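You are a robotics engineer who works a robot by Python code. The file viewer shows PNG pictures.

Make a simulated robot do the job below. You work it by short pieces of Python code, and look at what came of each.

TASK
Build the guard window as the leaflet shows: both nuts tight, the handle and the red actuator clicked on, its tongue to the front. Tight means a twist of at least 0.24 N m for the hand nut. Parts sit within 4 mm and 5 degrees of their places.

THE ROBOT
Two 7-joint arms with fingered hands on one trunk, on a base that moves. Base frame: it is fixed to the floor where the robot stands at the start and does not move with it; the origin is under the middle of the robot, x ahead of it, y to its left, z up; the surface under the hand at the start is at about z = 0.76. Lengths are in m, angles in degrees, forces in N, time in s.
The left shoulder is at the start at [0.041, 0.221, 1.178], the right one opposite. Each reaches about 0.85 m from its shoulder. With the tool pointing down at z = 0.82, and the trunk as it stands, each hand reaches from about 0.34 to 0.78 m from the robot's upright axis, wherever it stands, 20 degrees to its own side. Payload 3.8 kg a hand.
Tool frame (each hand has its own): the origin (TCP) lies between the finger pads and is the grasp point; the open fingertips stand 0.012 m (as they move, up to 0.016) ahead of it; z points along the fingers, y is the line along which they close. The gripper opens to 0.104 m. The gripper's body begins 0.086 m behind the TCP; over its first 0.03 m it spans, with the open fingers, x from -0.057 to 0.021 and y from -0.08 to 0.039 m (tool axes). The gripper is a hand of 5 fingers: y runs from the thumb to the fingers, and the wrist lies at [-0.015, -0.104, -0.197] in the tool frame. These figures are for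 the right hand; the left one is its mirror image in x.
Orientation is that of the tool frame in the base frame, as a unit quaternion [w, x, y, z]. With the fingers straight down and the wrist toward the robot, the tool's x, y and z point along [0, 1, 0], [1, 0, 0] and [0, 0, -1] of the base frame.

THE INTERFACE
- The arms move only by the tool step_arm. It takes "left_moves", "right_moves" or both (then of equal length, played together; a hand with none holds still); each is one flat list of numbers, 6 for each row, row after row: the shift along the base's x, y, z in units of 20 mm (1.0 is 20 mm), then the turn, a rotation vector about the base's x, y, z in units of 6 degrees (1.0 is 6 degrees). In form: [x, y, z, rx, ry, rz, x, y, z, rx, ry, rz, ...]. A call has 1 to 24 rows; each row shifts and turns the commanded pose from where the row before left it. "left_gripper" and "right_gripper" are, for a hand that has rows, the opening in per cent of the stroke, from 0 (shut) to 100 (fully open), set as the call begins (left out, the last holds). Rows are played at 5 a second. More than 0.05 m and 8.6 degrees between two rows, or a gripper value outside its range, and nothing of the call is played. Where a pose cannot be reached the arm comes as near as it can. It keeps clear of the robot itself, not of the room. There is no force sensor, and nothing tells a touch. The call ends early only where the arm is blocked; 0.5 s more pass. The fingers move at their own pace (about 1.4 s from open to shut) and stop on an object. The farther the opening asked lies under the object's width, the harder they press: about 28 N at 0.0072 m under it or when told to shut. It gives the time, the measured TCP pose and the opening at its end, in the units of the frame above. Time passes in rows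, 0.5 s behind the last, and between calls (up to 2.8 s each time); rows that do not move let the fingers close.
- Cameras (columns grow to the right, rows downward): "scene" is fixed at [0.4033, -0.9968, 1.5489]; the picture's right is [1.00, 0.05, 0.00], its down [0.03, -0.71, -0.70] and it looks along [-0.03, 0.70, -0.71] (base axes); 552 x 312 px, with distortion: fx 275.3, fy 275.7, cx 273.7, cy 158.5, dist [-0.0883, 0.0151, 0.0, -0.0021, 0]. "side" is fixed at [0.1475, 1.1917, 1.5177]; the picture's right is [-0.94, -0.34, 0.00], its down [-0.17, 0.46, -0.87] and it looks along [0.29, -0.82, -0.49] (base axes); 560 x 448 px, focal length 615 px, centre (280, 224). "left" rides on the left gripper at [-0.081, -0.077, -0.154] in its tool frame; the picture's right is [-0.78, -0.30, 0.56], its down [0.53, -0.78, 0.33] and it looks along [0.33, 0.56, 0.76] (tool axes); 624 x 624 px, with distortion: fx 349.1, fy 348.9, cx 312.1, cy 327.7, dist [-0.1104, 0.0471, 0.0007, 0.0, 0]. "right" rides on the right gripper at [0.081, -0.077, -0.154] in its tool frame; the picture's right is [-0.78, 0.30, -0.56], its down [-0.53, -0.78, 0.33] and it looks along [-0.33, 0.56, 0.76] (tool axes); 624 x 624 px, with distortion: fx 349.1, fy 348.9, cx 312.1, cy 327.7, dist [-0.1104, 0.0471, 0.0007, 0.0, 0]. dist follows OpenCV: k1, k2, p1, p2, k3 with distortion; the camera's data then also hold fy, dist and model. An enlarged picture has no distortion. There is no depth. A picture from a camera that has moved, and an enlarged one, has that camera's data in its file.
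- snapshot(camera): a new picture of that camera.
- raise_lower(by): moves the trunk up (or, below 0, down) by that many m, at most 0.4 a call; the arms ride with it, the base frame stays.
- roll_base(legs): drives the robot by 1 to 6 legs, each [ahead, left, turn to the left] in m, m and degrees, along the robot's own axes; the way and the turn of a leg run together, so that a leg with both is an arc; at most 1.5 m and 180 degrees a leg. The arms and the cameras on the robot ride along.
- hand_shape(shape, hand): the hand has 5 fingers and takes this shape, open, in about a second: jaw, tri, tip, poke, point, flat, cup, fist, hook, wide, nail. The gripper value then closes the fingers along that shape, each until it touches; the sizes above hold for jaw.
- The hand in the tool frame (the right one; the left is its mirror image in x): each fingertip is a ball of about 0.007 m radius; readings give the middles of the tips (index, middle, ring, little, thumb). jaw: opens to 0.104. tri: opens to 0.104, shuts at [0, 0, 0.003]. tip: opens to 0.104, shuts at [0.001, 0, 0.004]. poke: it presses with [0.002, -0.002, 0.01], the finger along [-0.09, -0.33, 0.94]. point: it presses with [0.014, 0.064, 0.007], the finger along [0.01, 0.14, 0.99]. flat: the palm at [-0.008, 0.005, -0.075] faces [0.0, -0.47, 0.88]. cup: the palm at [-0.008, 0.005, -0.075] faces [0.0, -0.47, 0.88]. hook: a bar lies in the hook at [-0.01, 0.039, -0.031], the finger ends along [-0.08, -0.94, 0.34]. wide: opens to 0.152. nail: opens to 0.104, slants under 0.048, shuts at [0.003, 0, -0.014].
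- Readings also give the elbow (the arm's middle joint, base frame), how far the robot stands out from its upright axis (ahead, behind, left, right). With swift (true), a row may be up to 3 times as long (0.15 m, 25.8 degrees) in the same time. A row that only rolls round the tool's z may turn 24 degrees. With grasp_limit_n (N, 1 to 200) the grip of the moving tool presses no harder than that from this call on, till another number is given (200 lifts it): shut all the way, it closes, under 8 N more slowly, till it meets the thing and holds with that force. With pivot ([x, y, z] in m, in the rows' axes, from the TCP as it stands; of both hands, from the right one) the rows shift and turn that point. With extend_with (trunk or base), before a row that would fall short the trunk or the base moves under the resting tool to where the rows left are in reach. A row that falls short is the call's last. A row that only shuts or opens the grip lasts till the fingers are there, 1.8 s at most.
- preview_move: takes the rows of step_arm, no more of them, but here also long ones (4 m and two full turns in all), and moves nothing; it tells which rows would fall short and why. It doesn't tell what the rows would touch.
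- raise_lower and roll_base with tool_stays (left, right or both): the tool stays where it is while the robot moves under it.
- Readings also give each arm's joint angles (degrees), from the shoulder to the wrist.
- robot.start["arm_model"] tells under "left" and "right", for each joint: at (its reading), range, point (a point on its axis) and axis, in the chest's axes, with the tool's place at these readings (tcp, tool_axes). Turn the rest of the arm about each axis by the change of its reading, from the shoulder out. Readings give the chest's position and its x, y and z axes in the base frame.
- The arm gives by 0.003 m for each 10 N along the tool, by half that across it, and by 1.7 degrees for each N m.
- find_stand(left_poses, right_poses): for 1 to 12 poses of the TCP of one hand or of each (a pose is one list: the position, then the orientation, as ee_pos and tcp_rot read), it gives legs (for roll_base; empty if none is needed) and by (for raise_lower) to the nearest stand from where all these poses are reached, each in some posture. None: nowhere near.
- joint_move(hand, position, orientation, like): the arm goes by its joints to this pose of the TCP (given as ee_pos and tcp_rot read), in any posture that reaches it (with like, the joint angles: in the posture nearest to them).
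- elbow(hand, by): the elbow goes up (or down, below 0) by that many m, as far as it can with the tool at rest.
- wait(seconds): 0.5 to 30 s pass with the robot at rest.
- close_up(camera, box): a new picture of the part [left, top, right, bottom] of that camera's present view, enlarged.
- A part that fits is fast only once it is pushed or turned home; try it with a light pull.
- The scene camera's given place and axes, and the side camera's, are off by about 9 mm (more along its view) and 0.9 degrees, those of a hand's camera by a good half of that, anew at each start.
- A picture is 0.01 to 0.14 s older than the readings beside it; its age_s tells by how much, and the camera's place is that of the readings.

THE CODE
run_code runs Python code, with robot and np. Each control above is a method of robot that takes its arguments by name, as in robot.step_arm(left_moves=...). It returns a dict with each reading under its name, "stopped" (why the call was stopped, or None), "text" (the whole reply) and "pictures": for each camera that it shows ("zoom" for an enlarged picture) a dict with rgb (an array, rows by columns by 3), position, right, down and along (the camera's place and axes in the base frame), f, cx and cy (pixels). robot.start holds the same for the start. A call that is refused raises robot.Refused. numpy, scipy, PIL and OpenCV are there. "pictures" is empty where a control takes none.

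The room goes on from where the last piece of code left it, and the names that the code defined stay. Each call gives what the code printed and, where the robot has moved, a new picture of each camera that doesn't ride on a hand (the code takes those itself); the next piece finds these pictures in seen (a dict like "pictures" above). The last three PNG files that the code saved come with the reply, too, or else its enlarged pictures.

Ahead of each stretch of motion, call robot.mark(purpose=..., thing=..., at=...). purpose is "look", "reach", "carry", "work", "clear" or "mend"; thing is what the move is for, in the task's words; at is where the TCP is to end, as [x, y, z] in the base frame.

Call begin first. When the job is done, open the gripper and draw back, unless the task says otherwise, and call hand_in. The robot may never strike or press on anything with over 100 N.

Request:
begin()

```text
The code runs in /workdir/runs/start0.
time: 0.0
left_ee_pos: [0.4958, -0.0389, 1.0381]
left_tcp_rot: [0.001, 0.707, 0.707, 0.0]
left_gripper_width: 0.1037
left_shape: jaw
left_fingertips: [[-0.0054, 0.058, 0.0029], [0.0109, 0.0585, 0.0041], [0.0283, 0.06, -0.0003], [0.0426, 0.057, -0.0193], [0.0001, -0.0598, 0.002]]
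left_joint angles: [56.7, -2.4, -41.5, 103.6, 7.9, -115.1, 44.4]
left_elbow: [0.279, 0.1897, 1.0144]
right_ee_pos: [0.3264, -0.4443, 1.0854]
right_tcp_rot: [0.0, 0.707, 0.707, 0.0]
right_gripper_width: 0.1036
right_shape: jaw
right_fingertips: [[0.0054, 0.0581, 0.0029], [-0.0107, 0.059, 0.0039], [-0.0281, 0.0583, 0.0], [-0.0429, 0.0567, -0.0188], [-0.0008, -0.0592, 0.002]]
right_joint angles: [59.0, 136.7, -49.6, 129.6, 117.5, -45.7, 0.9]
right_elbow: [-0.1029, -0.4391, 1.312]
trunk travel left (down, up): [-0.254, 0.203]
robot x, y, heading: [-0.0002, 0.0018, -0.0]
stands out: [0.571, 0.316, 0.3, 0.508]
chest position: [0.0015, 0.0005, 1.1816]
chest axes: [[0.994, 0.0, -0.109], [0.0, 1.0, 0.0001], [0.109, -0.0001, 0.994]]
at 0 s; pictures: scene, side
```

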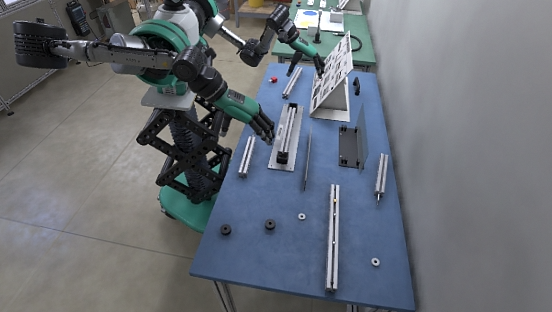

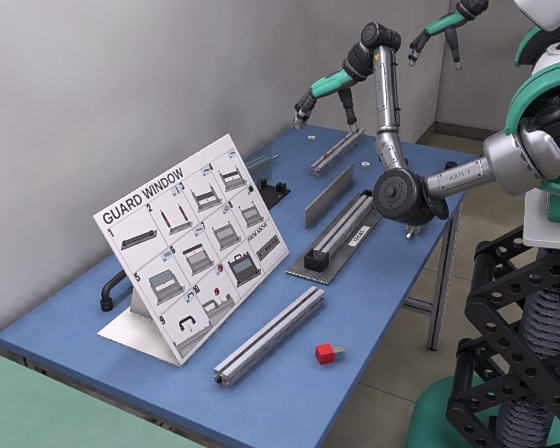

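```python
from PIL import Image
import cv2, os
print(os.getcwd())
print(robot.start.keys())
print(robot.start['arm_model'])
def sv(p,name):
    Image.fromarray(p['rgb']).save(name)
r=robot.close_up(camera='side',box=[85,125,295,370]); z=r['pictures']['zoom']; print(z['rgb'].shape, {k:v for k,v in z.items() if k!='rgb'}); sv(z,'leaf.png')
for c in ['left','right']:
    r=robot.snapshot(camera=c); sv(r['pictures'][c],c+'.png'); print({k:v for k,v in r['pictures'][c].items() if k!='rgb'})
```

```text
/workdir/runs/start0
dict_keys(['stopped', 'text', 'time', 'left_ee_pos', 'left_tcp_rot', 'left_gripper_width', 'left_shape', 'left_fingertips', 'left_joint angles', 'left_elbow', 'right_ee_pos', 'right_tcp_rot', 'right_gripper_width', 'right_shape', 'right_fingertips', 'right_joint angles', 'right_elbow', 'trunk travel left (down, up)', 'robot x, y, heading', 'stands out', 'chest position', 'chest axes', 'pictures', 'arm_model'])
{'left': {'at': [56.72, -2.35, -41.5, 103.64, 7.9, -115.12, 44.42], 'range': [[-66.0, 170.0], [-23.0, 147.0], [-147.0, 147.0], [2.0, 144.0], [-164.0, 164.0], [-115.0, 115.0], [-172.0, 172.0]], 'point': [[0.0398, 0.1522, 0.0002], [0.0398, 0.2212, 0.0002], [0.113, 0.2176, -0.0478], [0.2952, 0.1897, -0.1409], [0.3408, 0.1174, -0.0732], [0.381, -0.024, 0.0945], [0.4187, -0.024, 0.0545]], 'axis': [[0.0, -1.0, 0.0001], [0.5487, 0.0001, 0.836], [-0.8353, 0.0411, 0.5482], [-0.3893, -0.7483, -0.5371], [-0.1802, 0.6337, -0.7523], [-0.5098, -0.7143, -0.4795], [-0.6852, 0.0, 0.7284]], 'slides': [False, False, False, False, False, False, False], 'tcp': [0.5063, -0.039, -0.0902], 'tool_axes': [[-0.0001, 1.0, -0.0001], [0.9941, 0.0001, 0.1089], [0.1089, -0.0001, -0.9941]]}, 'right': {'at': [59.01, 136.69, -49.65, 129.65, 117.52, -45.67, 0.85], 'range': [[-66.0, 170.0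], [-23.0, 147.0], [-147.0, 147.0], [2.0, 144.0], [-164.0, 164.0], [-115.0, 115.0], [-172.0, 172.0]], 'point': [[0.0398, -0.1519, 0.0003], [0.0398, -0.221, 0.0003], [-0.0149, -0.281, 0.0331], [-0.1193, -0.4377, 0.1181], [-0.0138, -0.4626, 0.1301], [0.2092, -0.4602, 0.1259], [0.2469, -0.4602, 0.0858]], 'axis': [[0.0, -1.0, 0.0001], [-0.5147, -0.0001, -0.8573], [-0.6238, -0.6859, 0.3746], [0.0115, 0.4712, 0.8819], [0.9998, 0.0107, -0.0187], [0.0109, -0.9999, 0.0102], [0.6852, 0.0, -0.7283]], 'slides': [False, False, False, False, False, False, False], 'tcp': [0.3345, -0.4452, -0.0588], 'tool_axes': [[-0.0001, 1.0, 0.0], [0.994, 0.0001, 0.1089], [0.1089, 0.0, -0.994]]}}
(448, 560, 3) {'position': array([0.1475, 1.1917, 1.5177]), 'right': array([-0.9412, -0.3378,  0.    ]), 'down': array([-0.1662,  0.4631, -0.8706]), 'along': array([ 0.2941, -0.8194, -0.492 ]), 'f': 1125.4, 'cx': 444.6, 'cy': 181.0, 'age_s': 0.07}
{'position': array([ 0.4176, -0.1218,  1.1903]), 'right': array([-0.2972, -0.7756, -0.5568]), 'down': array([-0.7771,  0.5353, -0.331 ]), 'along': array([ 0.5548,  0.3343, -0.7618]), 'f': 349.1, 'cx': 312.1, 'cy': 327.7, 'fy': 348.9, 'dist': array([-0.1104,  0.0471,  0.0007,  0.    ,  0.    ]), 'model': 'radial', 'age_s': 0.085}
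{'position': array([ 0.2499, -0.3634,  1.2406]), 'right': array([ 0.2954, -0.7756,  0.5577]), 'down': array([-0.7778, -0.5343, -0.3311]), 'along': array([ 0.5548, -0.336 , -0.7611]), 'f': 349.1, 'cx': 312.1, 'cy': 327.7, 'fy': 348.9, 'dist': array([-0.1104,  0.0471,  0.0007,  0.    ,  0.    ]), 'model': 'radial', 'age_s': 0.077}
at 0 s; pictures: leaf.png, left.png, right.png
```

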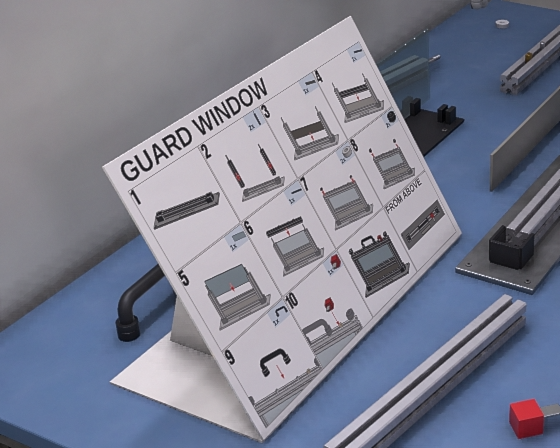

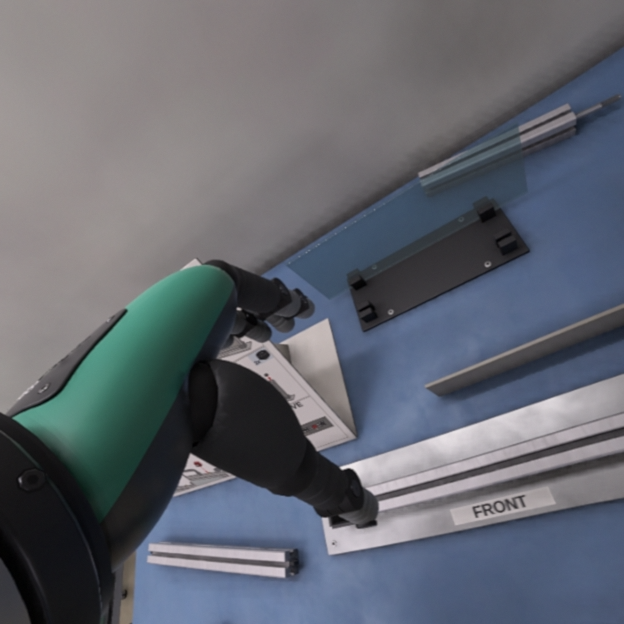

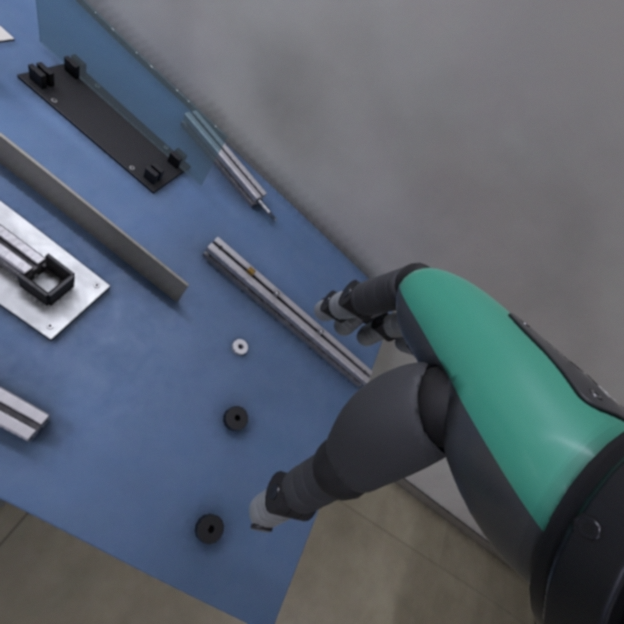

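```python
def zoom(cam,box,name=None):
    r=robot.close_up(camera=cam,box=box); z=r['pictures']['zoom']
    if name: sv(z,name)
    return z
za=zoom('side',[105,195,205,275],'a.png')
zb=zoom('side',[165,150,265,230],'b.png')
zc=zoom('side',[135,260,235,340],'c.png')
```

```text
at 0 s; pictures: a.png, b.png, c.png
```

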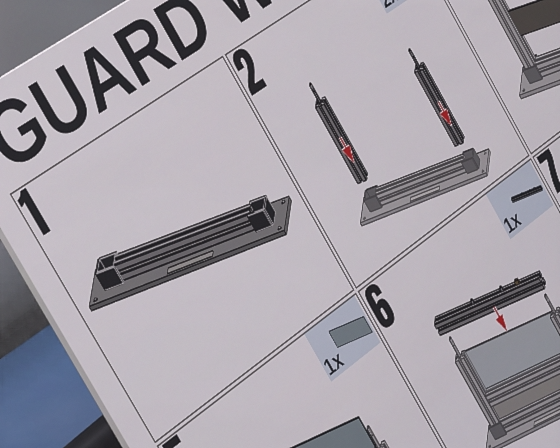

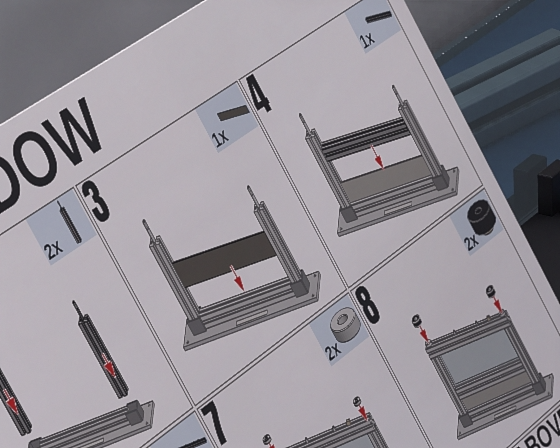

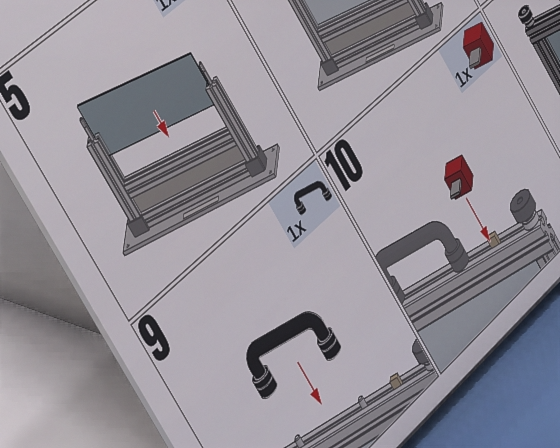

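```python
S=robot.start['pictures']['side']; 
print({k:v for k,v in S.items() if k!='rgb'})
print({k:v for k,v in robot.start['pictures']['scene'].items() if k!='rgb'})
def mosaic(cam,x0,y0,x1,y1,k=6):
    base=robot.start['pictures'][cam]
    H,W=base['rgb'].shape[:2]
    bw,bh=W/k,H/k
    out=np.zeros((int((y1-y0)*k),int((x1-x0)*k),3),np.uint8)
    y=y0
    while y<y1:
        x=x0
        while x<x1:
            bx=min(x,W-bw); by=min(y,H-bh)
            z=zoom(cam,[bx,by,bx+bw,by+bh])
            s=z['f']/base['f']
            # map zoom px -> mosaic px
            a=k/s
            M=np.array([[a,0,(base['cx']-z['cx']/s-x0)*k],[0,a,(base['cy']-z['cy']/s-y0)*k]])
            w=cv2.warpAffine(z['rgb'],M,(out.shape[1],out.shape[0]),flags=cv2.INTER_CUBIC)
            m=cv2.warpAffine(np.ones(z['rgb'].shape[:2],np.uint8),M,(out.shape[1],out.shape[0]),flags=cv2.INTER_NEAREST)
            m=cv2.erode(m,np.ones((5,5),np.uint8))>0
            out[m]=w[m]
            x+=bw*0.9
        y+=bh*0.9
    return out
mo=mosaic('side',85,125,295,370)
Image.fromarray(mo).save('mo.png')
src=(np.array([[93,215],[229,134],[289,254],[180,365]],float)-[85,125])*6
dst=np.array([[0,0],[1500,0],[1500,1150],[0,1150]],float)
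Hh=cv2.getPerspectiveTransform(src.astype(np.float32),dst.astype(np.float32))
rect=cv2.warpPerspective(mo,Hh,(1500,1150),flags=cv2.INTER_CUBIC)
Image.fromarray(rect).save('rect.png')
```

```text
{'position': array([0.1475, 1.1917, 1.5177]), 'right': array([-0.9412, -0.3378,  0.    ]), 'down': array([-0.1662,  0.4631, -0.8706]), 'along': array([ 0.2941, -0.8194, -0.492 ]), 'f': 615.4, 'cx': 280.0, 'cy': 224.0, 'age_s': 0.07}
{'position': array([ 0.4033, -0.9968,  1.5489]), 'right': array([0.9989, 0.0475, 0.    ]), 'down': array([ 0.0339, -0.7125, -0.7008]), 'along': array([-0.0333,  0.7001, -0.7133]), 'f': 275.3, 'cx': 273.7, 'cy': 158.5, 'fy': 275.7, 'dist': array([-0.0883,  0.0151,  0.    , -0.0021,  0.    ]), 'model': 'radial', 'age_s': 0.075}
at 0 s; pictures: mo.png, rect.png
```

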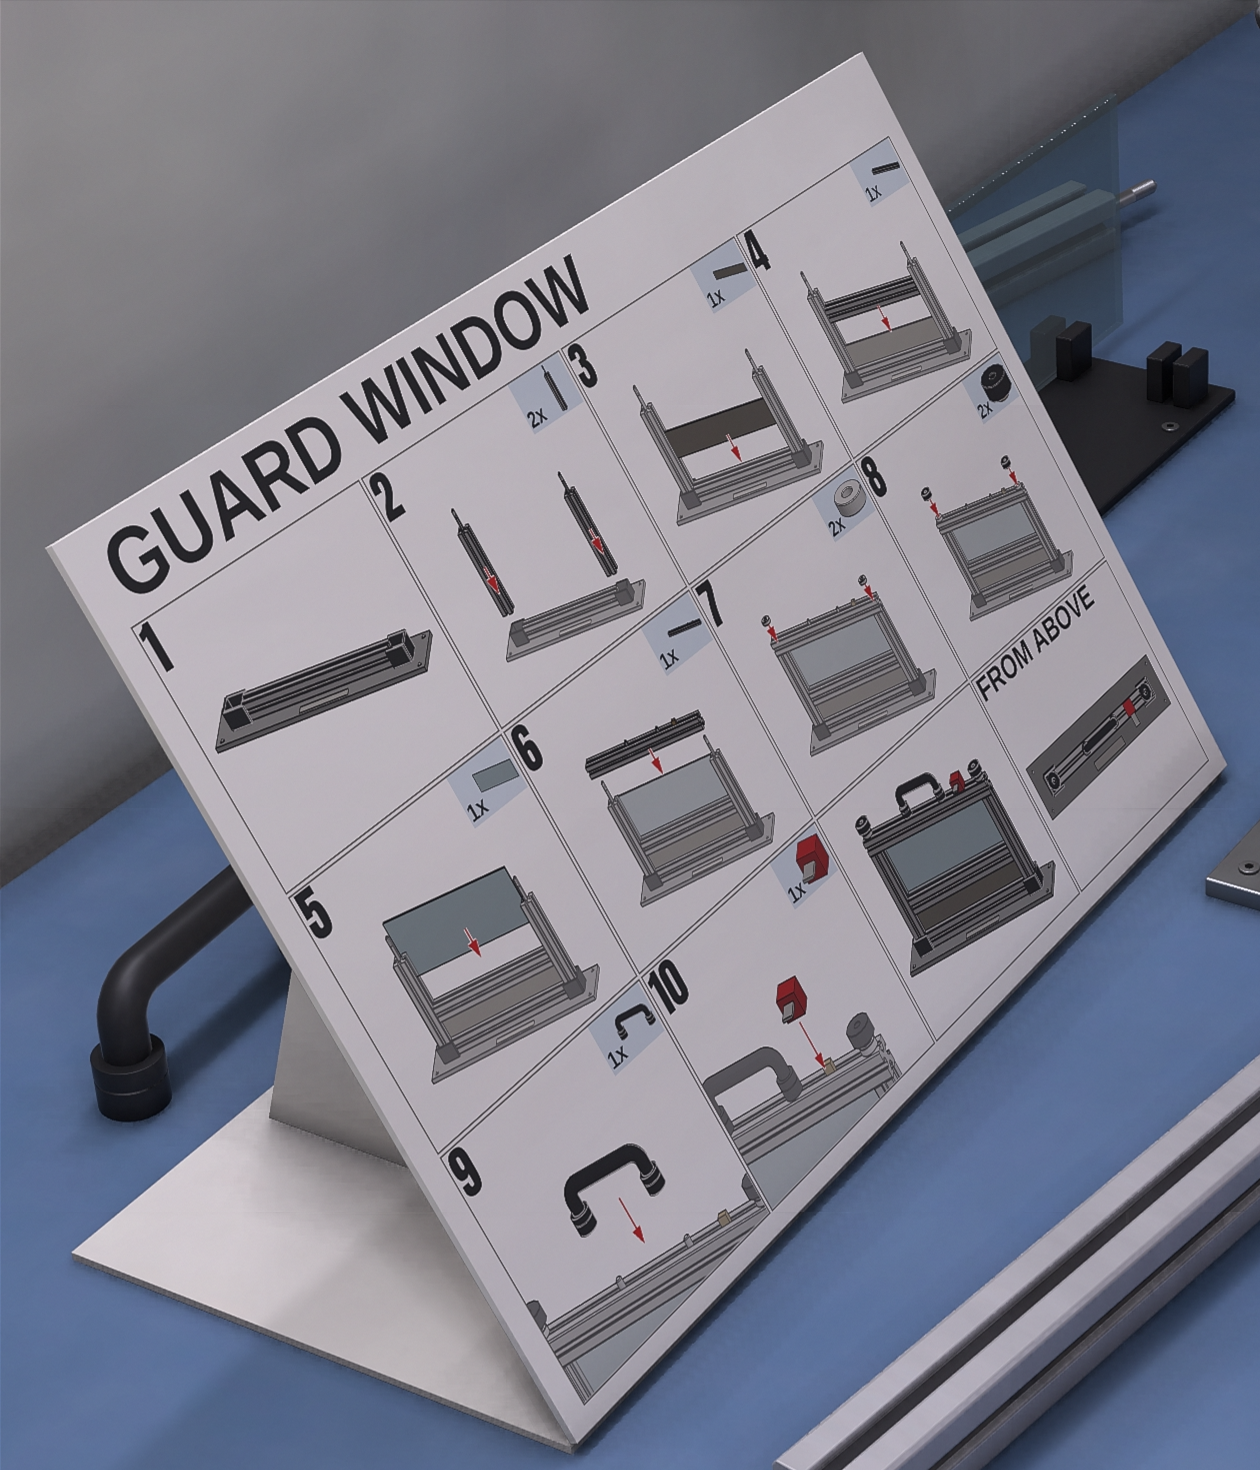

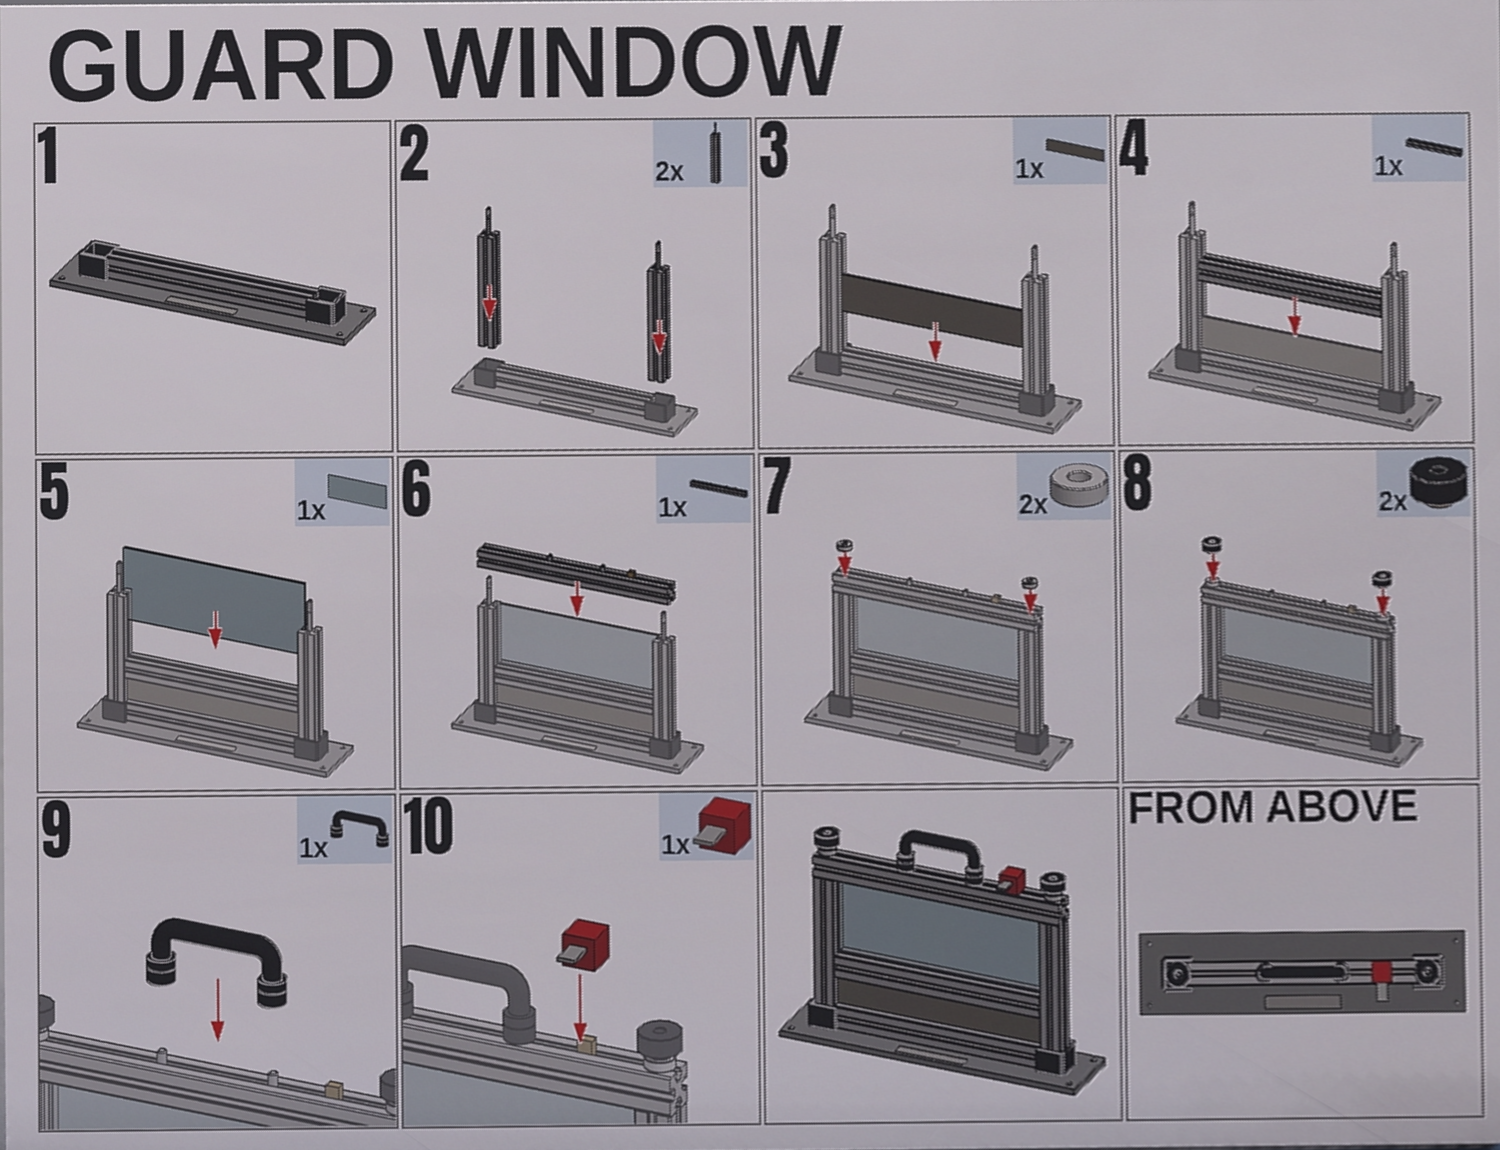

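```python
ms=mosaic('scene',180,20,430,312,k=6)
Image.fromarray(ms).save('scene_m.png')
md=mosaic('side',200,110,470,400,k=6)
Image.fromarray(md).save('side_m.png')
```

```text
at 0 s; pictures: scene_m.png, side_m.png
```

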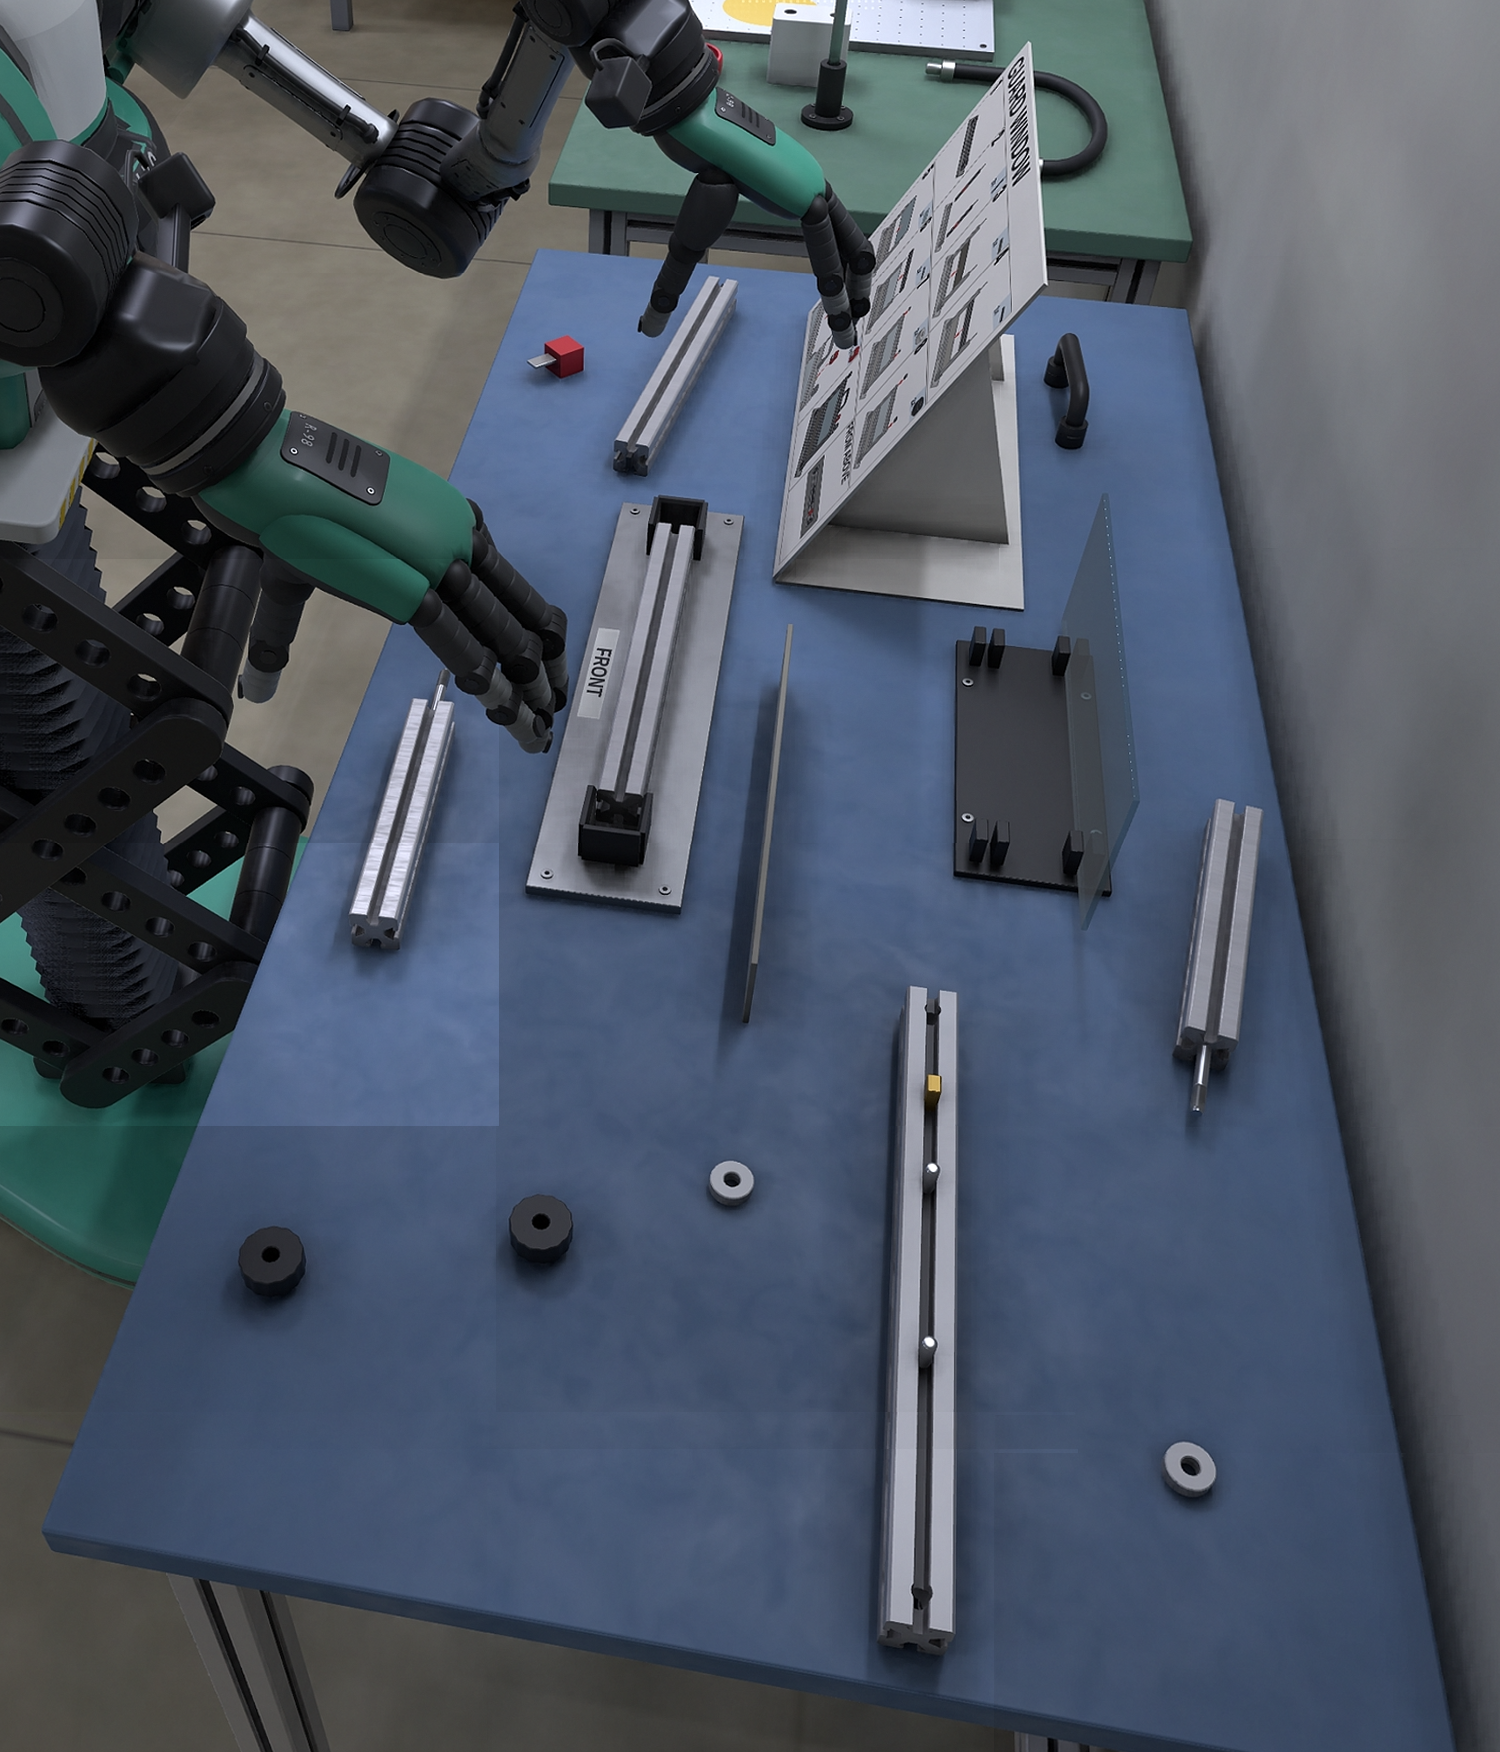

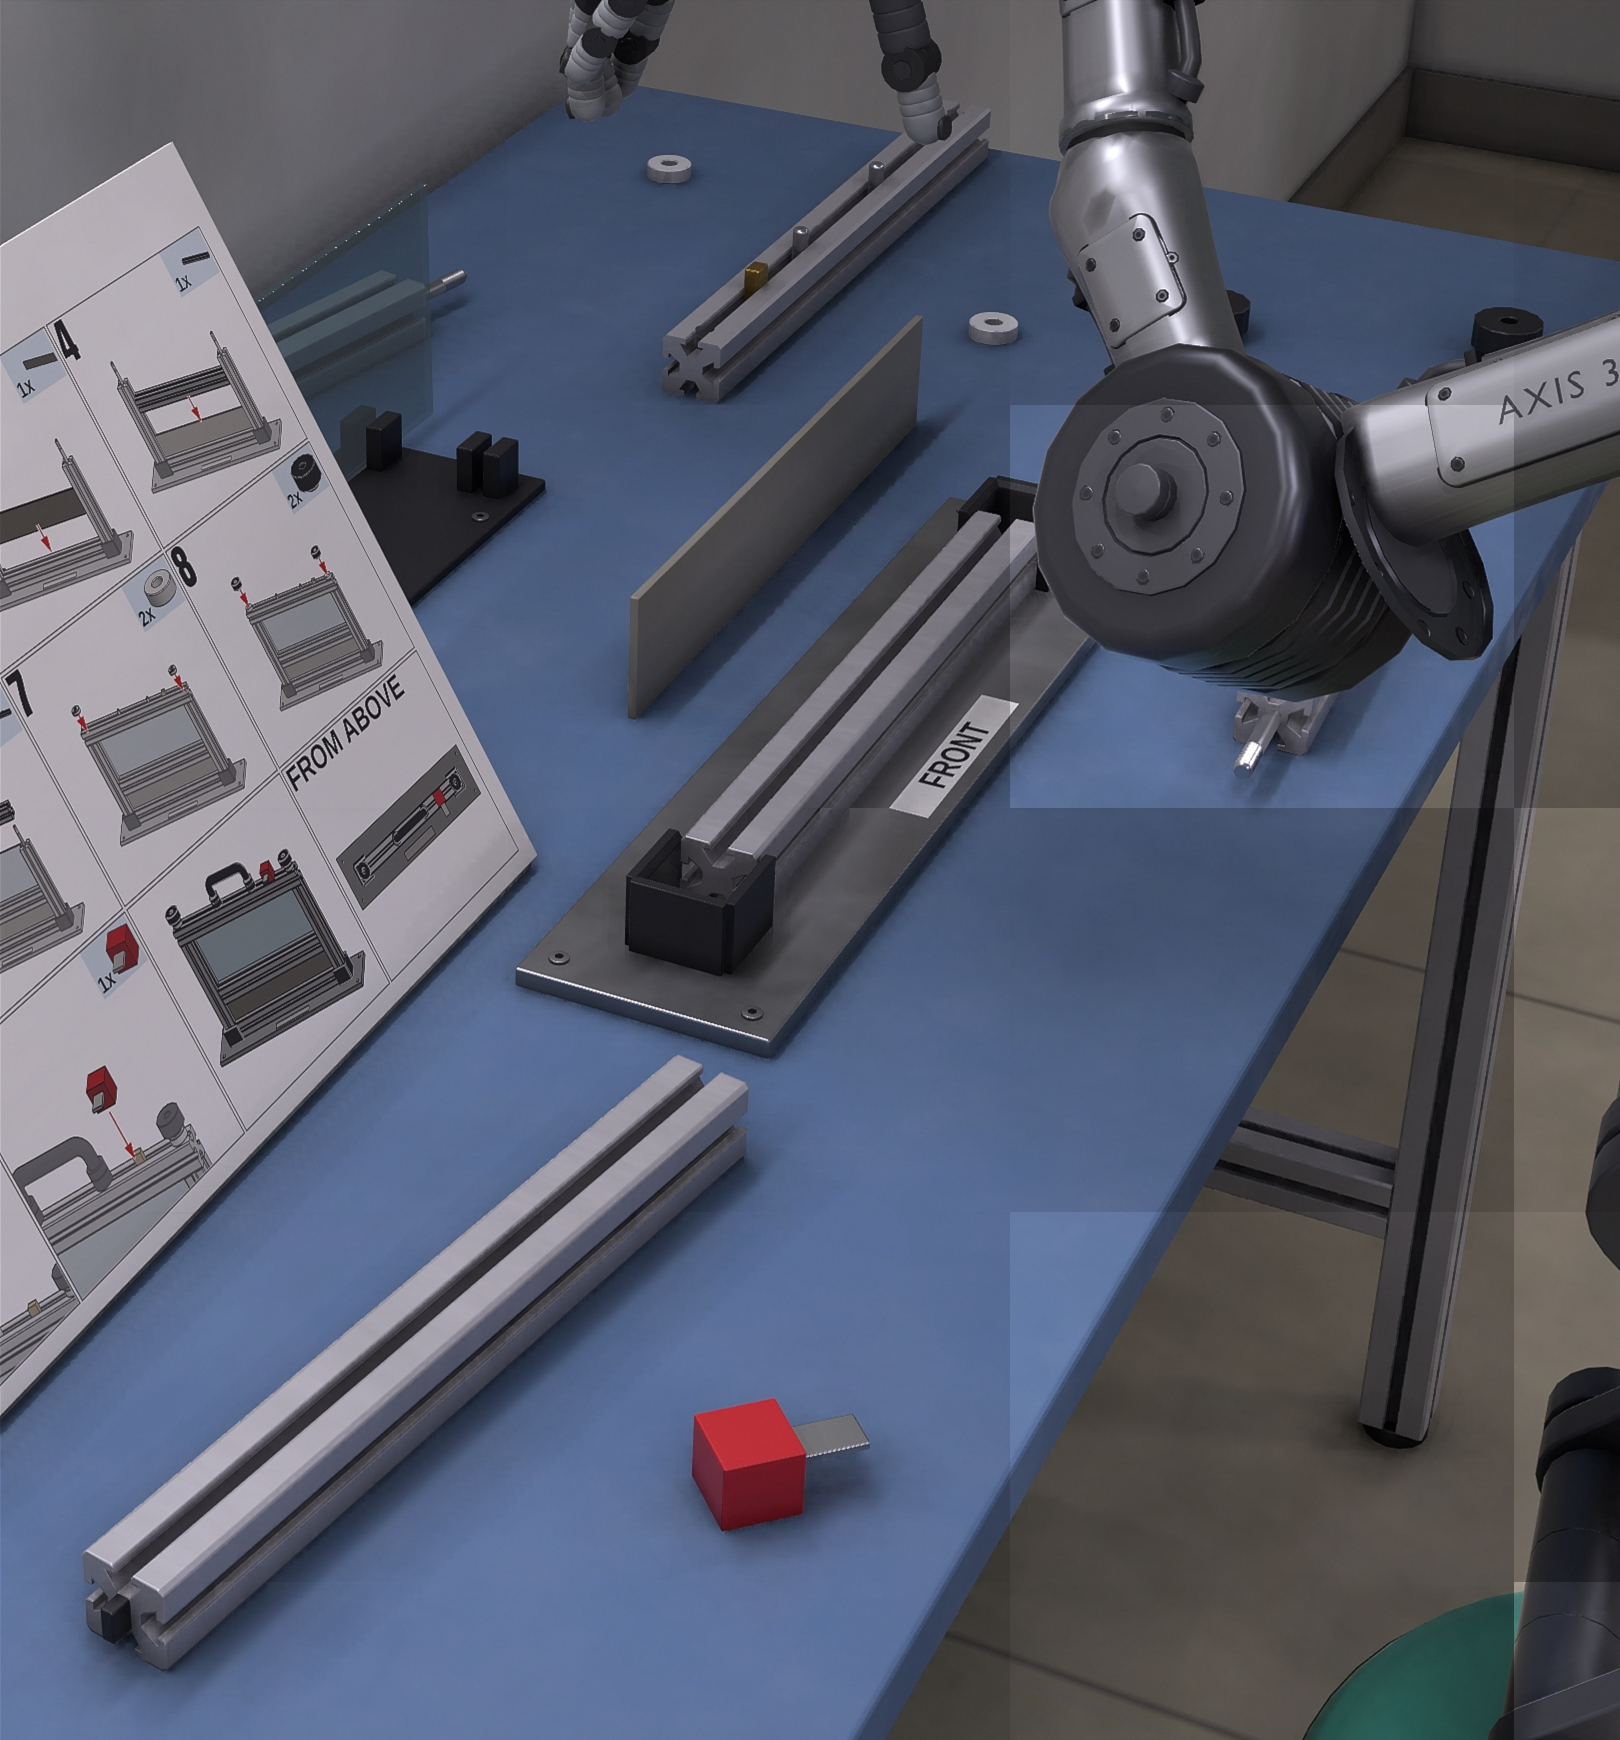

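```python
from scipy.spatial.transform import Rotation as Rot
from scipy.optimize import least_squares
import pickle
np.set_printoptions(precision=4,suppress=True,linewidth=160)
def q2R(q): return Rot.from_quat([q[1],q[2],q[3],q[0]]).as_matrix()
def R2q(R):
    q=Rot.from_matrix(R).as_quat(); return [float(q[3]),float(q[0]),float(q[1]),float(q[2])]
BASE={}
for c in ['left','right']:
    BASE[c]=robot.snapshot(camera=c)['pictures'][c]
for c in ['scene','side']: BASE[c]=robot.start['pictures'][c]
V={}   # views
def view(name,cam,box=None,k=6,save=True):
    """undistorted mosaic; box in ideal pinhole px of base camera"""
    b=BASE[cam]; H,W=b['rgb'].shape[:2]
    if box is None: box=[0,0,W,H]
    x0,y0,x1,y1=box
    bw,bh=W/k,H/k
    acc=np.zeros((int((y1-y0)*k),int((x1-x0)*k),3),np.float32); ws=np.zeros(acc.shape[:2],np.float32)
    nx=max(1,int(np.ceil((x1-x0-bw)/(bw*0.85)))+1); ny=max(1,int(np.ceil((y1-y0-bh)/(bh*0.85)))+1)
    for y in (np.linspace(y0,y1-bh,ny) if ny>1 else [(y0+y1-bh)/2]):
        for x in (np.linspace(x0,x1-bw,nx) if nx>1 else [(x0+x1-bw)/2]):
            bx=float(np.clip(x,0,W-bw)); by=float(np.clip(y,0,H-bh))
            r=robot.close_up(camera=cam,box=[bx,by,bx+bw,by+bh]); z=r['pictures']['zoom']
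            a=k*b['f']/z['f']
            M=np.array([[a,0,(b['cx']-x0)*k-a*z['cx']],[0,a,(b['cy']-y0)*k-a*z['cy']]])
            M[:,2]+=0.5*a-0.5
            h,w=z['rgb'].shape[:2]
            wt=np.minimum.outer(np.minimum(np.arange(h),np.arange(h)[::-1]),np.minimum(np.arange(w),np.arange(w)[::-1])).astype(np.float32)+0.01
            im=cv2.warpAffine(z['rgb'].astype(np.float32),M,(acc.shape[1],acc.shape[0]),flags=cv2.INTER_CUBIC,borderMode=cv2.BORDER_REPLICATE)
            m=cv2.warpAffine(wt,M,(acc.shape[1],acc.shape[0]))
            acc+=im*m[...,None]; ws+=m
    rgb=np.clip(acc/np.maximum(ws,1e-6)[...,None],0,255).astype(np.uint8)
    v=dict(cam=cam,rgb=rgb,f=k*b['f'],cx=(b['cx']-x0)*k,cy=(b['cy']-y0)*k,pos=np.array(z['position']),R=np.array([z['right'],z['down'],z['along']]).T,r={kk:vv for kk,vv in r.items() if kk not in('pictures',)})
    V[name]=v
    if save: Image.fromarray(rgb).save(name+'.png')
    return v
z=robot.close_up(camera='right',box=[0,200,104,304]); print(z.keys(), z['text']); print({k:v for k,v in z['pictures']['zoom'].items() if k!='rgb'})
z=robot.close_up(camera='right',box=[260,260,364,364]); print({k:v for k,v in z['pictures']['zoom'].items() if k!='rgb'})
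z=robot.close_up(camera='scene',box=[200,200,292,252]); print({k:v for k,v in z['pictures']['zoom'].items() if k!='rgb'})
v=view('R0','right',[-20,0,400,580],k=3)
v=view('L0','left',[120,60,650,620],k=3)
```

```text
dict_keys(['stopped', 'text', '5.29 times; it has an f, cx and cy of its own', 'pictures']) 5.29 times; it has an f, cx and cy of its own
{'position': array([ 0.2499, -0.3634,  1.2406]), 'right': array([ 0.2954, -0.7756,  0.5577]), 'down': array([-0.7778, -0.5343, -0.3311]), 'along': array([ 0.5548, -0.336 , -0.7611]), 'f': 1847.3, 'cx': 1765.9, 'cy': 739.4, 'age_s': 0.077}
{'position': array([ 0.2499, -0.3634,  1.2406]), 'right': array([ 0.2954, -0.7756,  0.5577]), 'down': array([-0.7778, -0.5343, -0.3311]), 'along': array([ 0.5548, -0.336 , -0.7611]), 'f': 2080.2, 'cx': 312.5, 'cy': 406.6, 'age_s': 0.077}
{'position': array([ 0.4033, -0.9968,  1.5489]), 'right': array([0.9989, 0.0475, 0.    ]), 'down': array([ 0.0339, -0.7125, -0.7008]), 'along': array([-0.0333,  0.7001, -0.7133]), 'f': 1624.8, 'cx': 441.6, 'cy': -245.4, 'age_s': 0.075}
at 0 s; pictures: R0.png, L0.png
```

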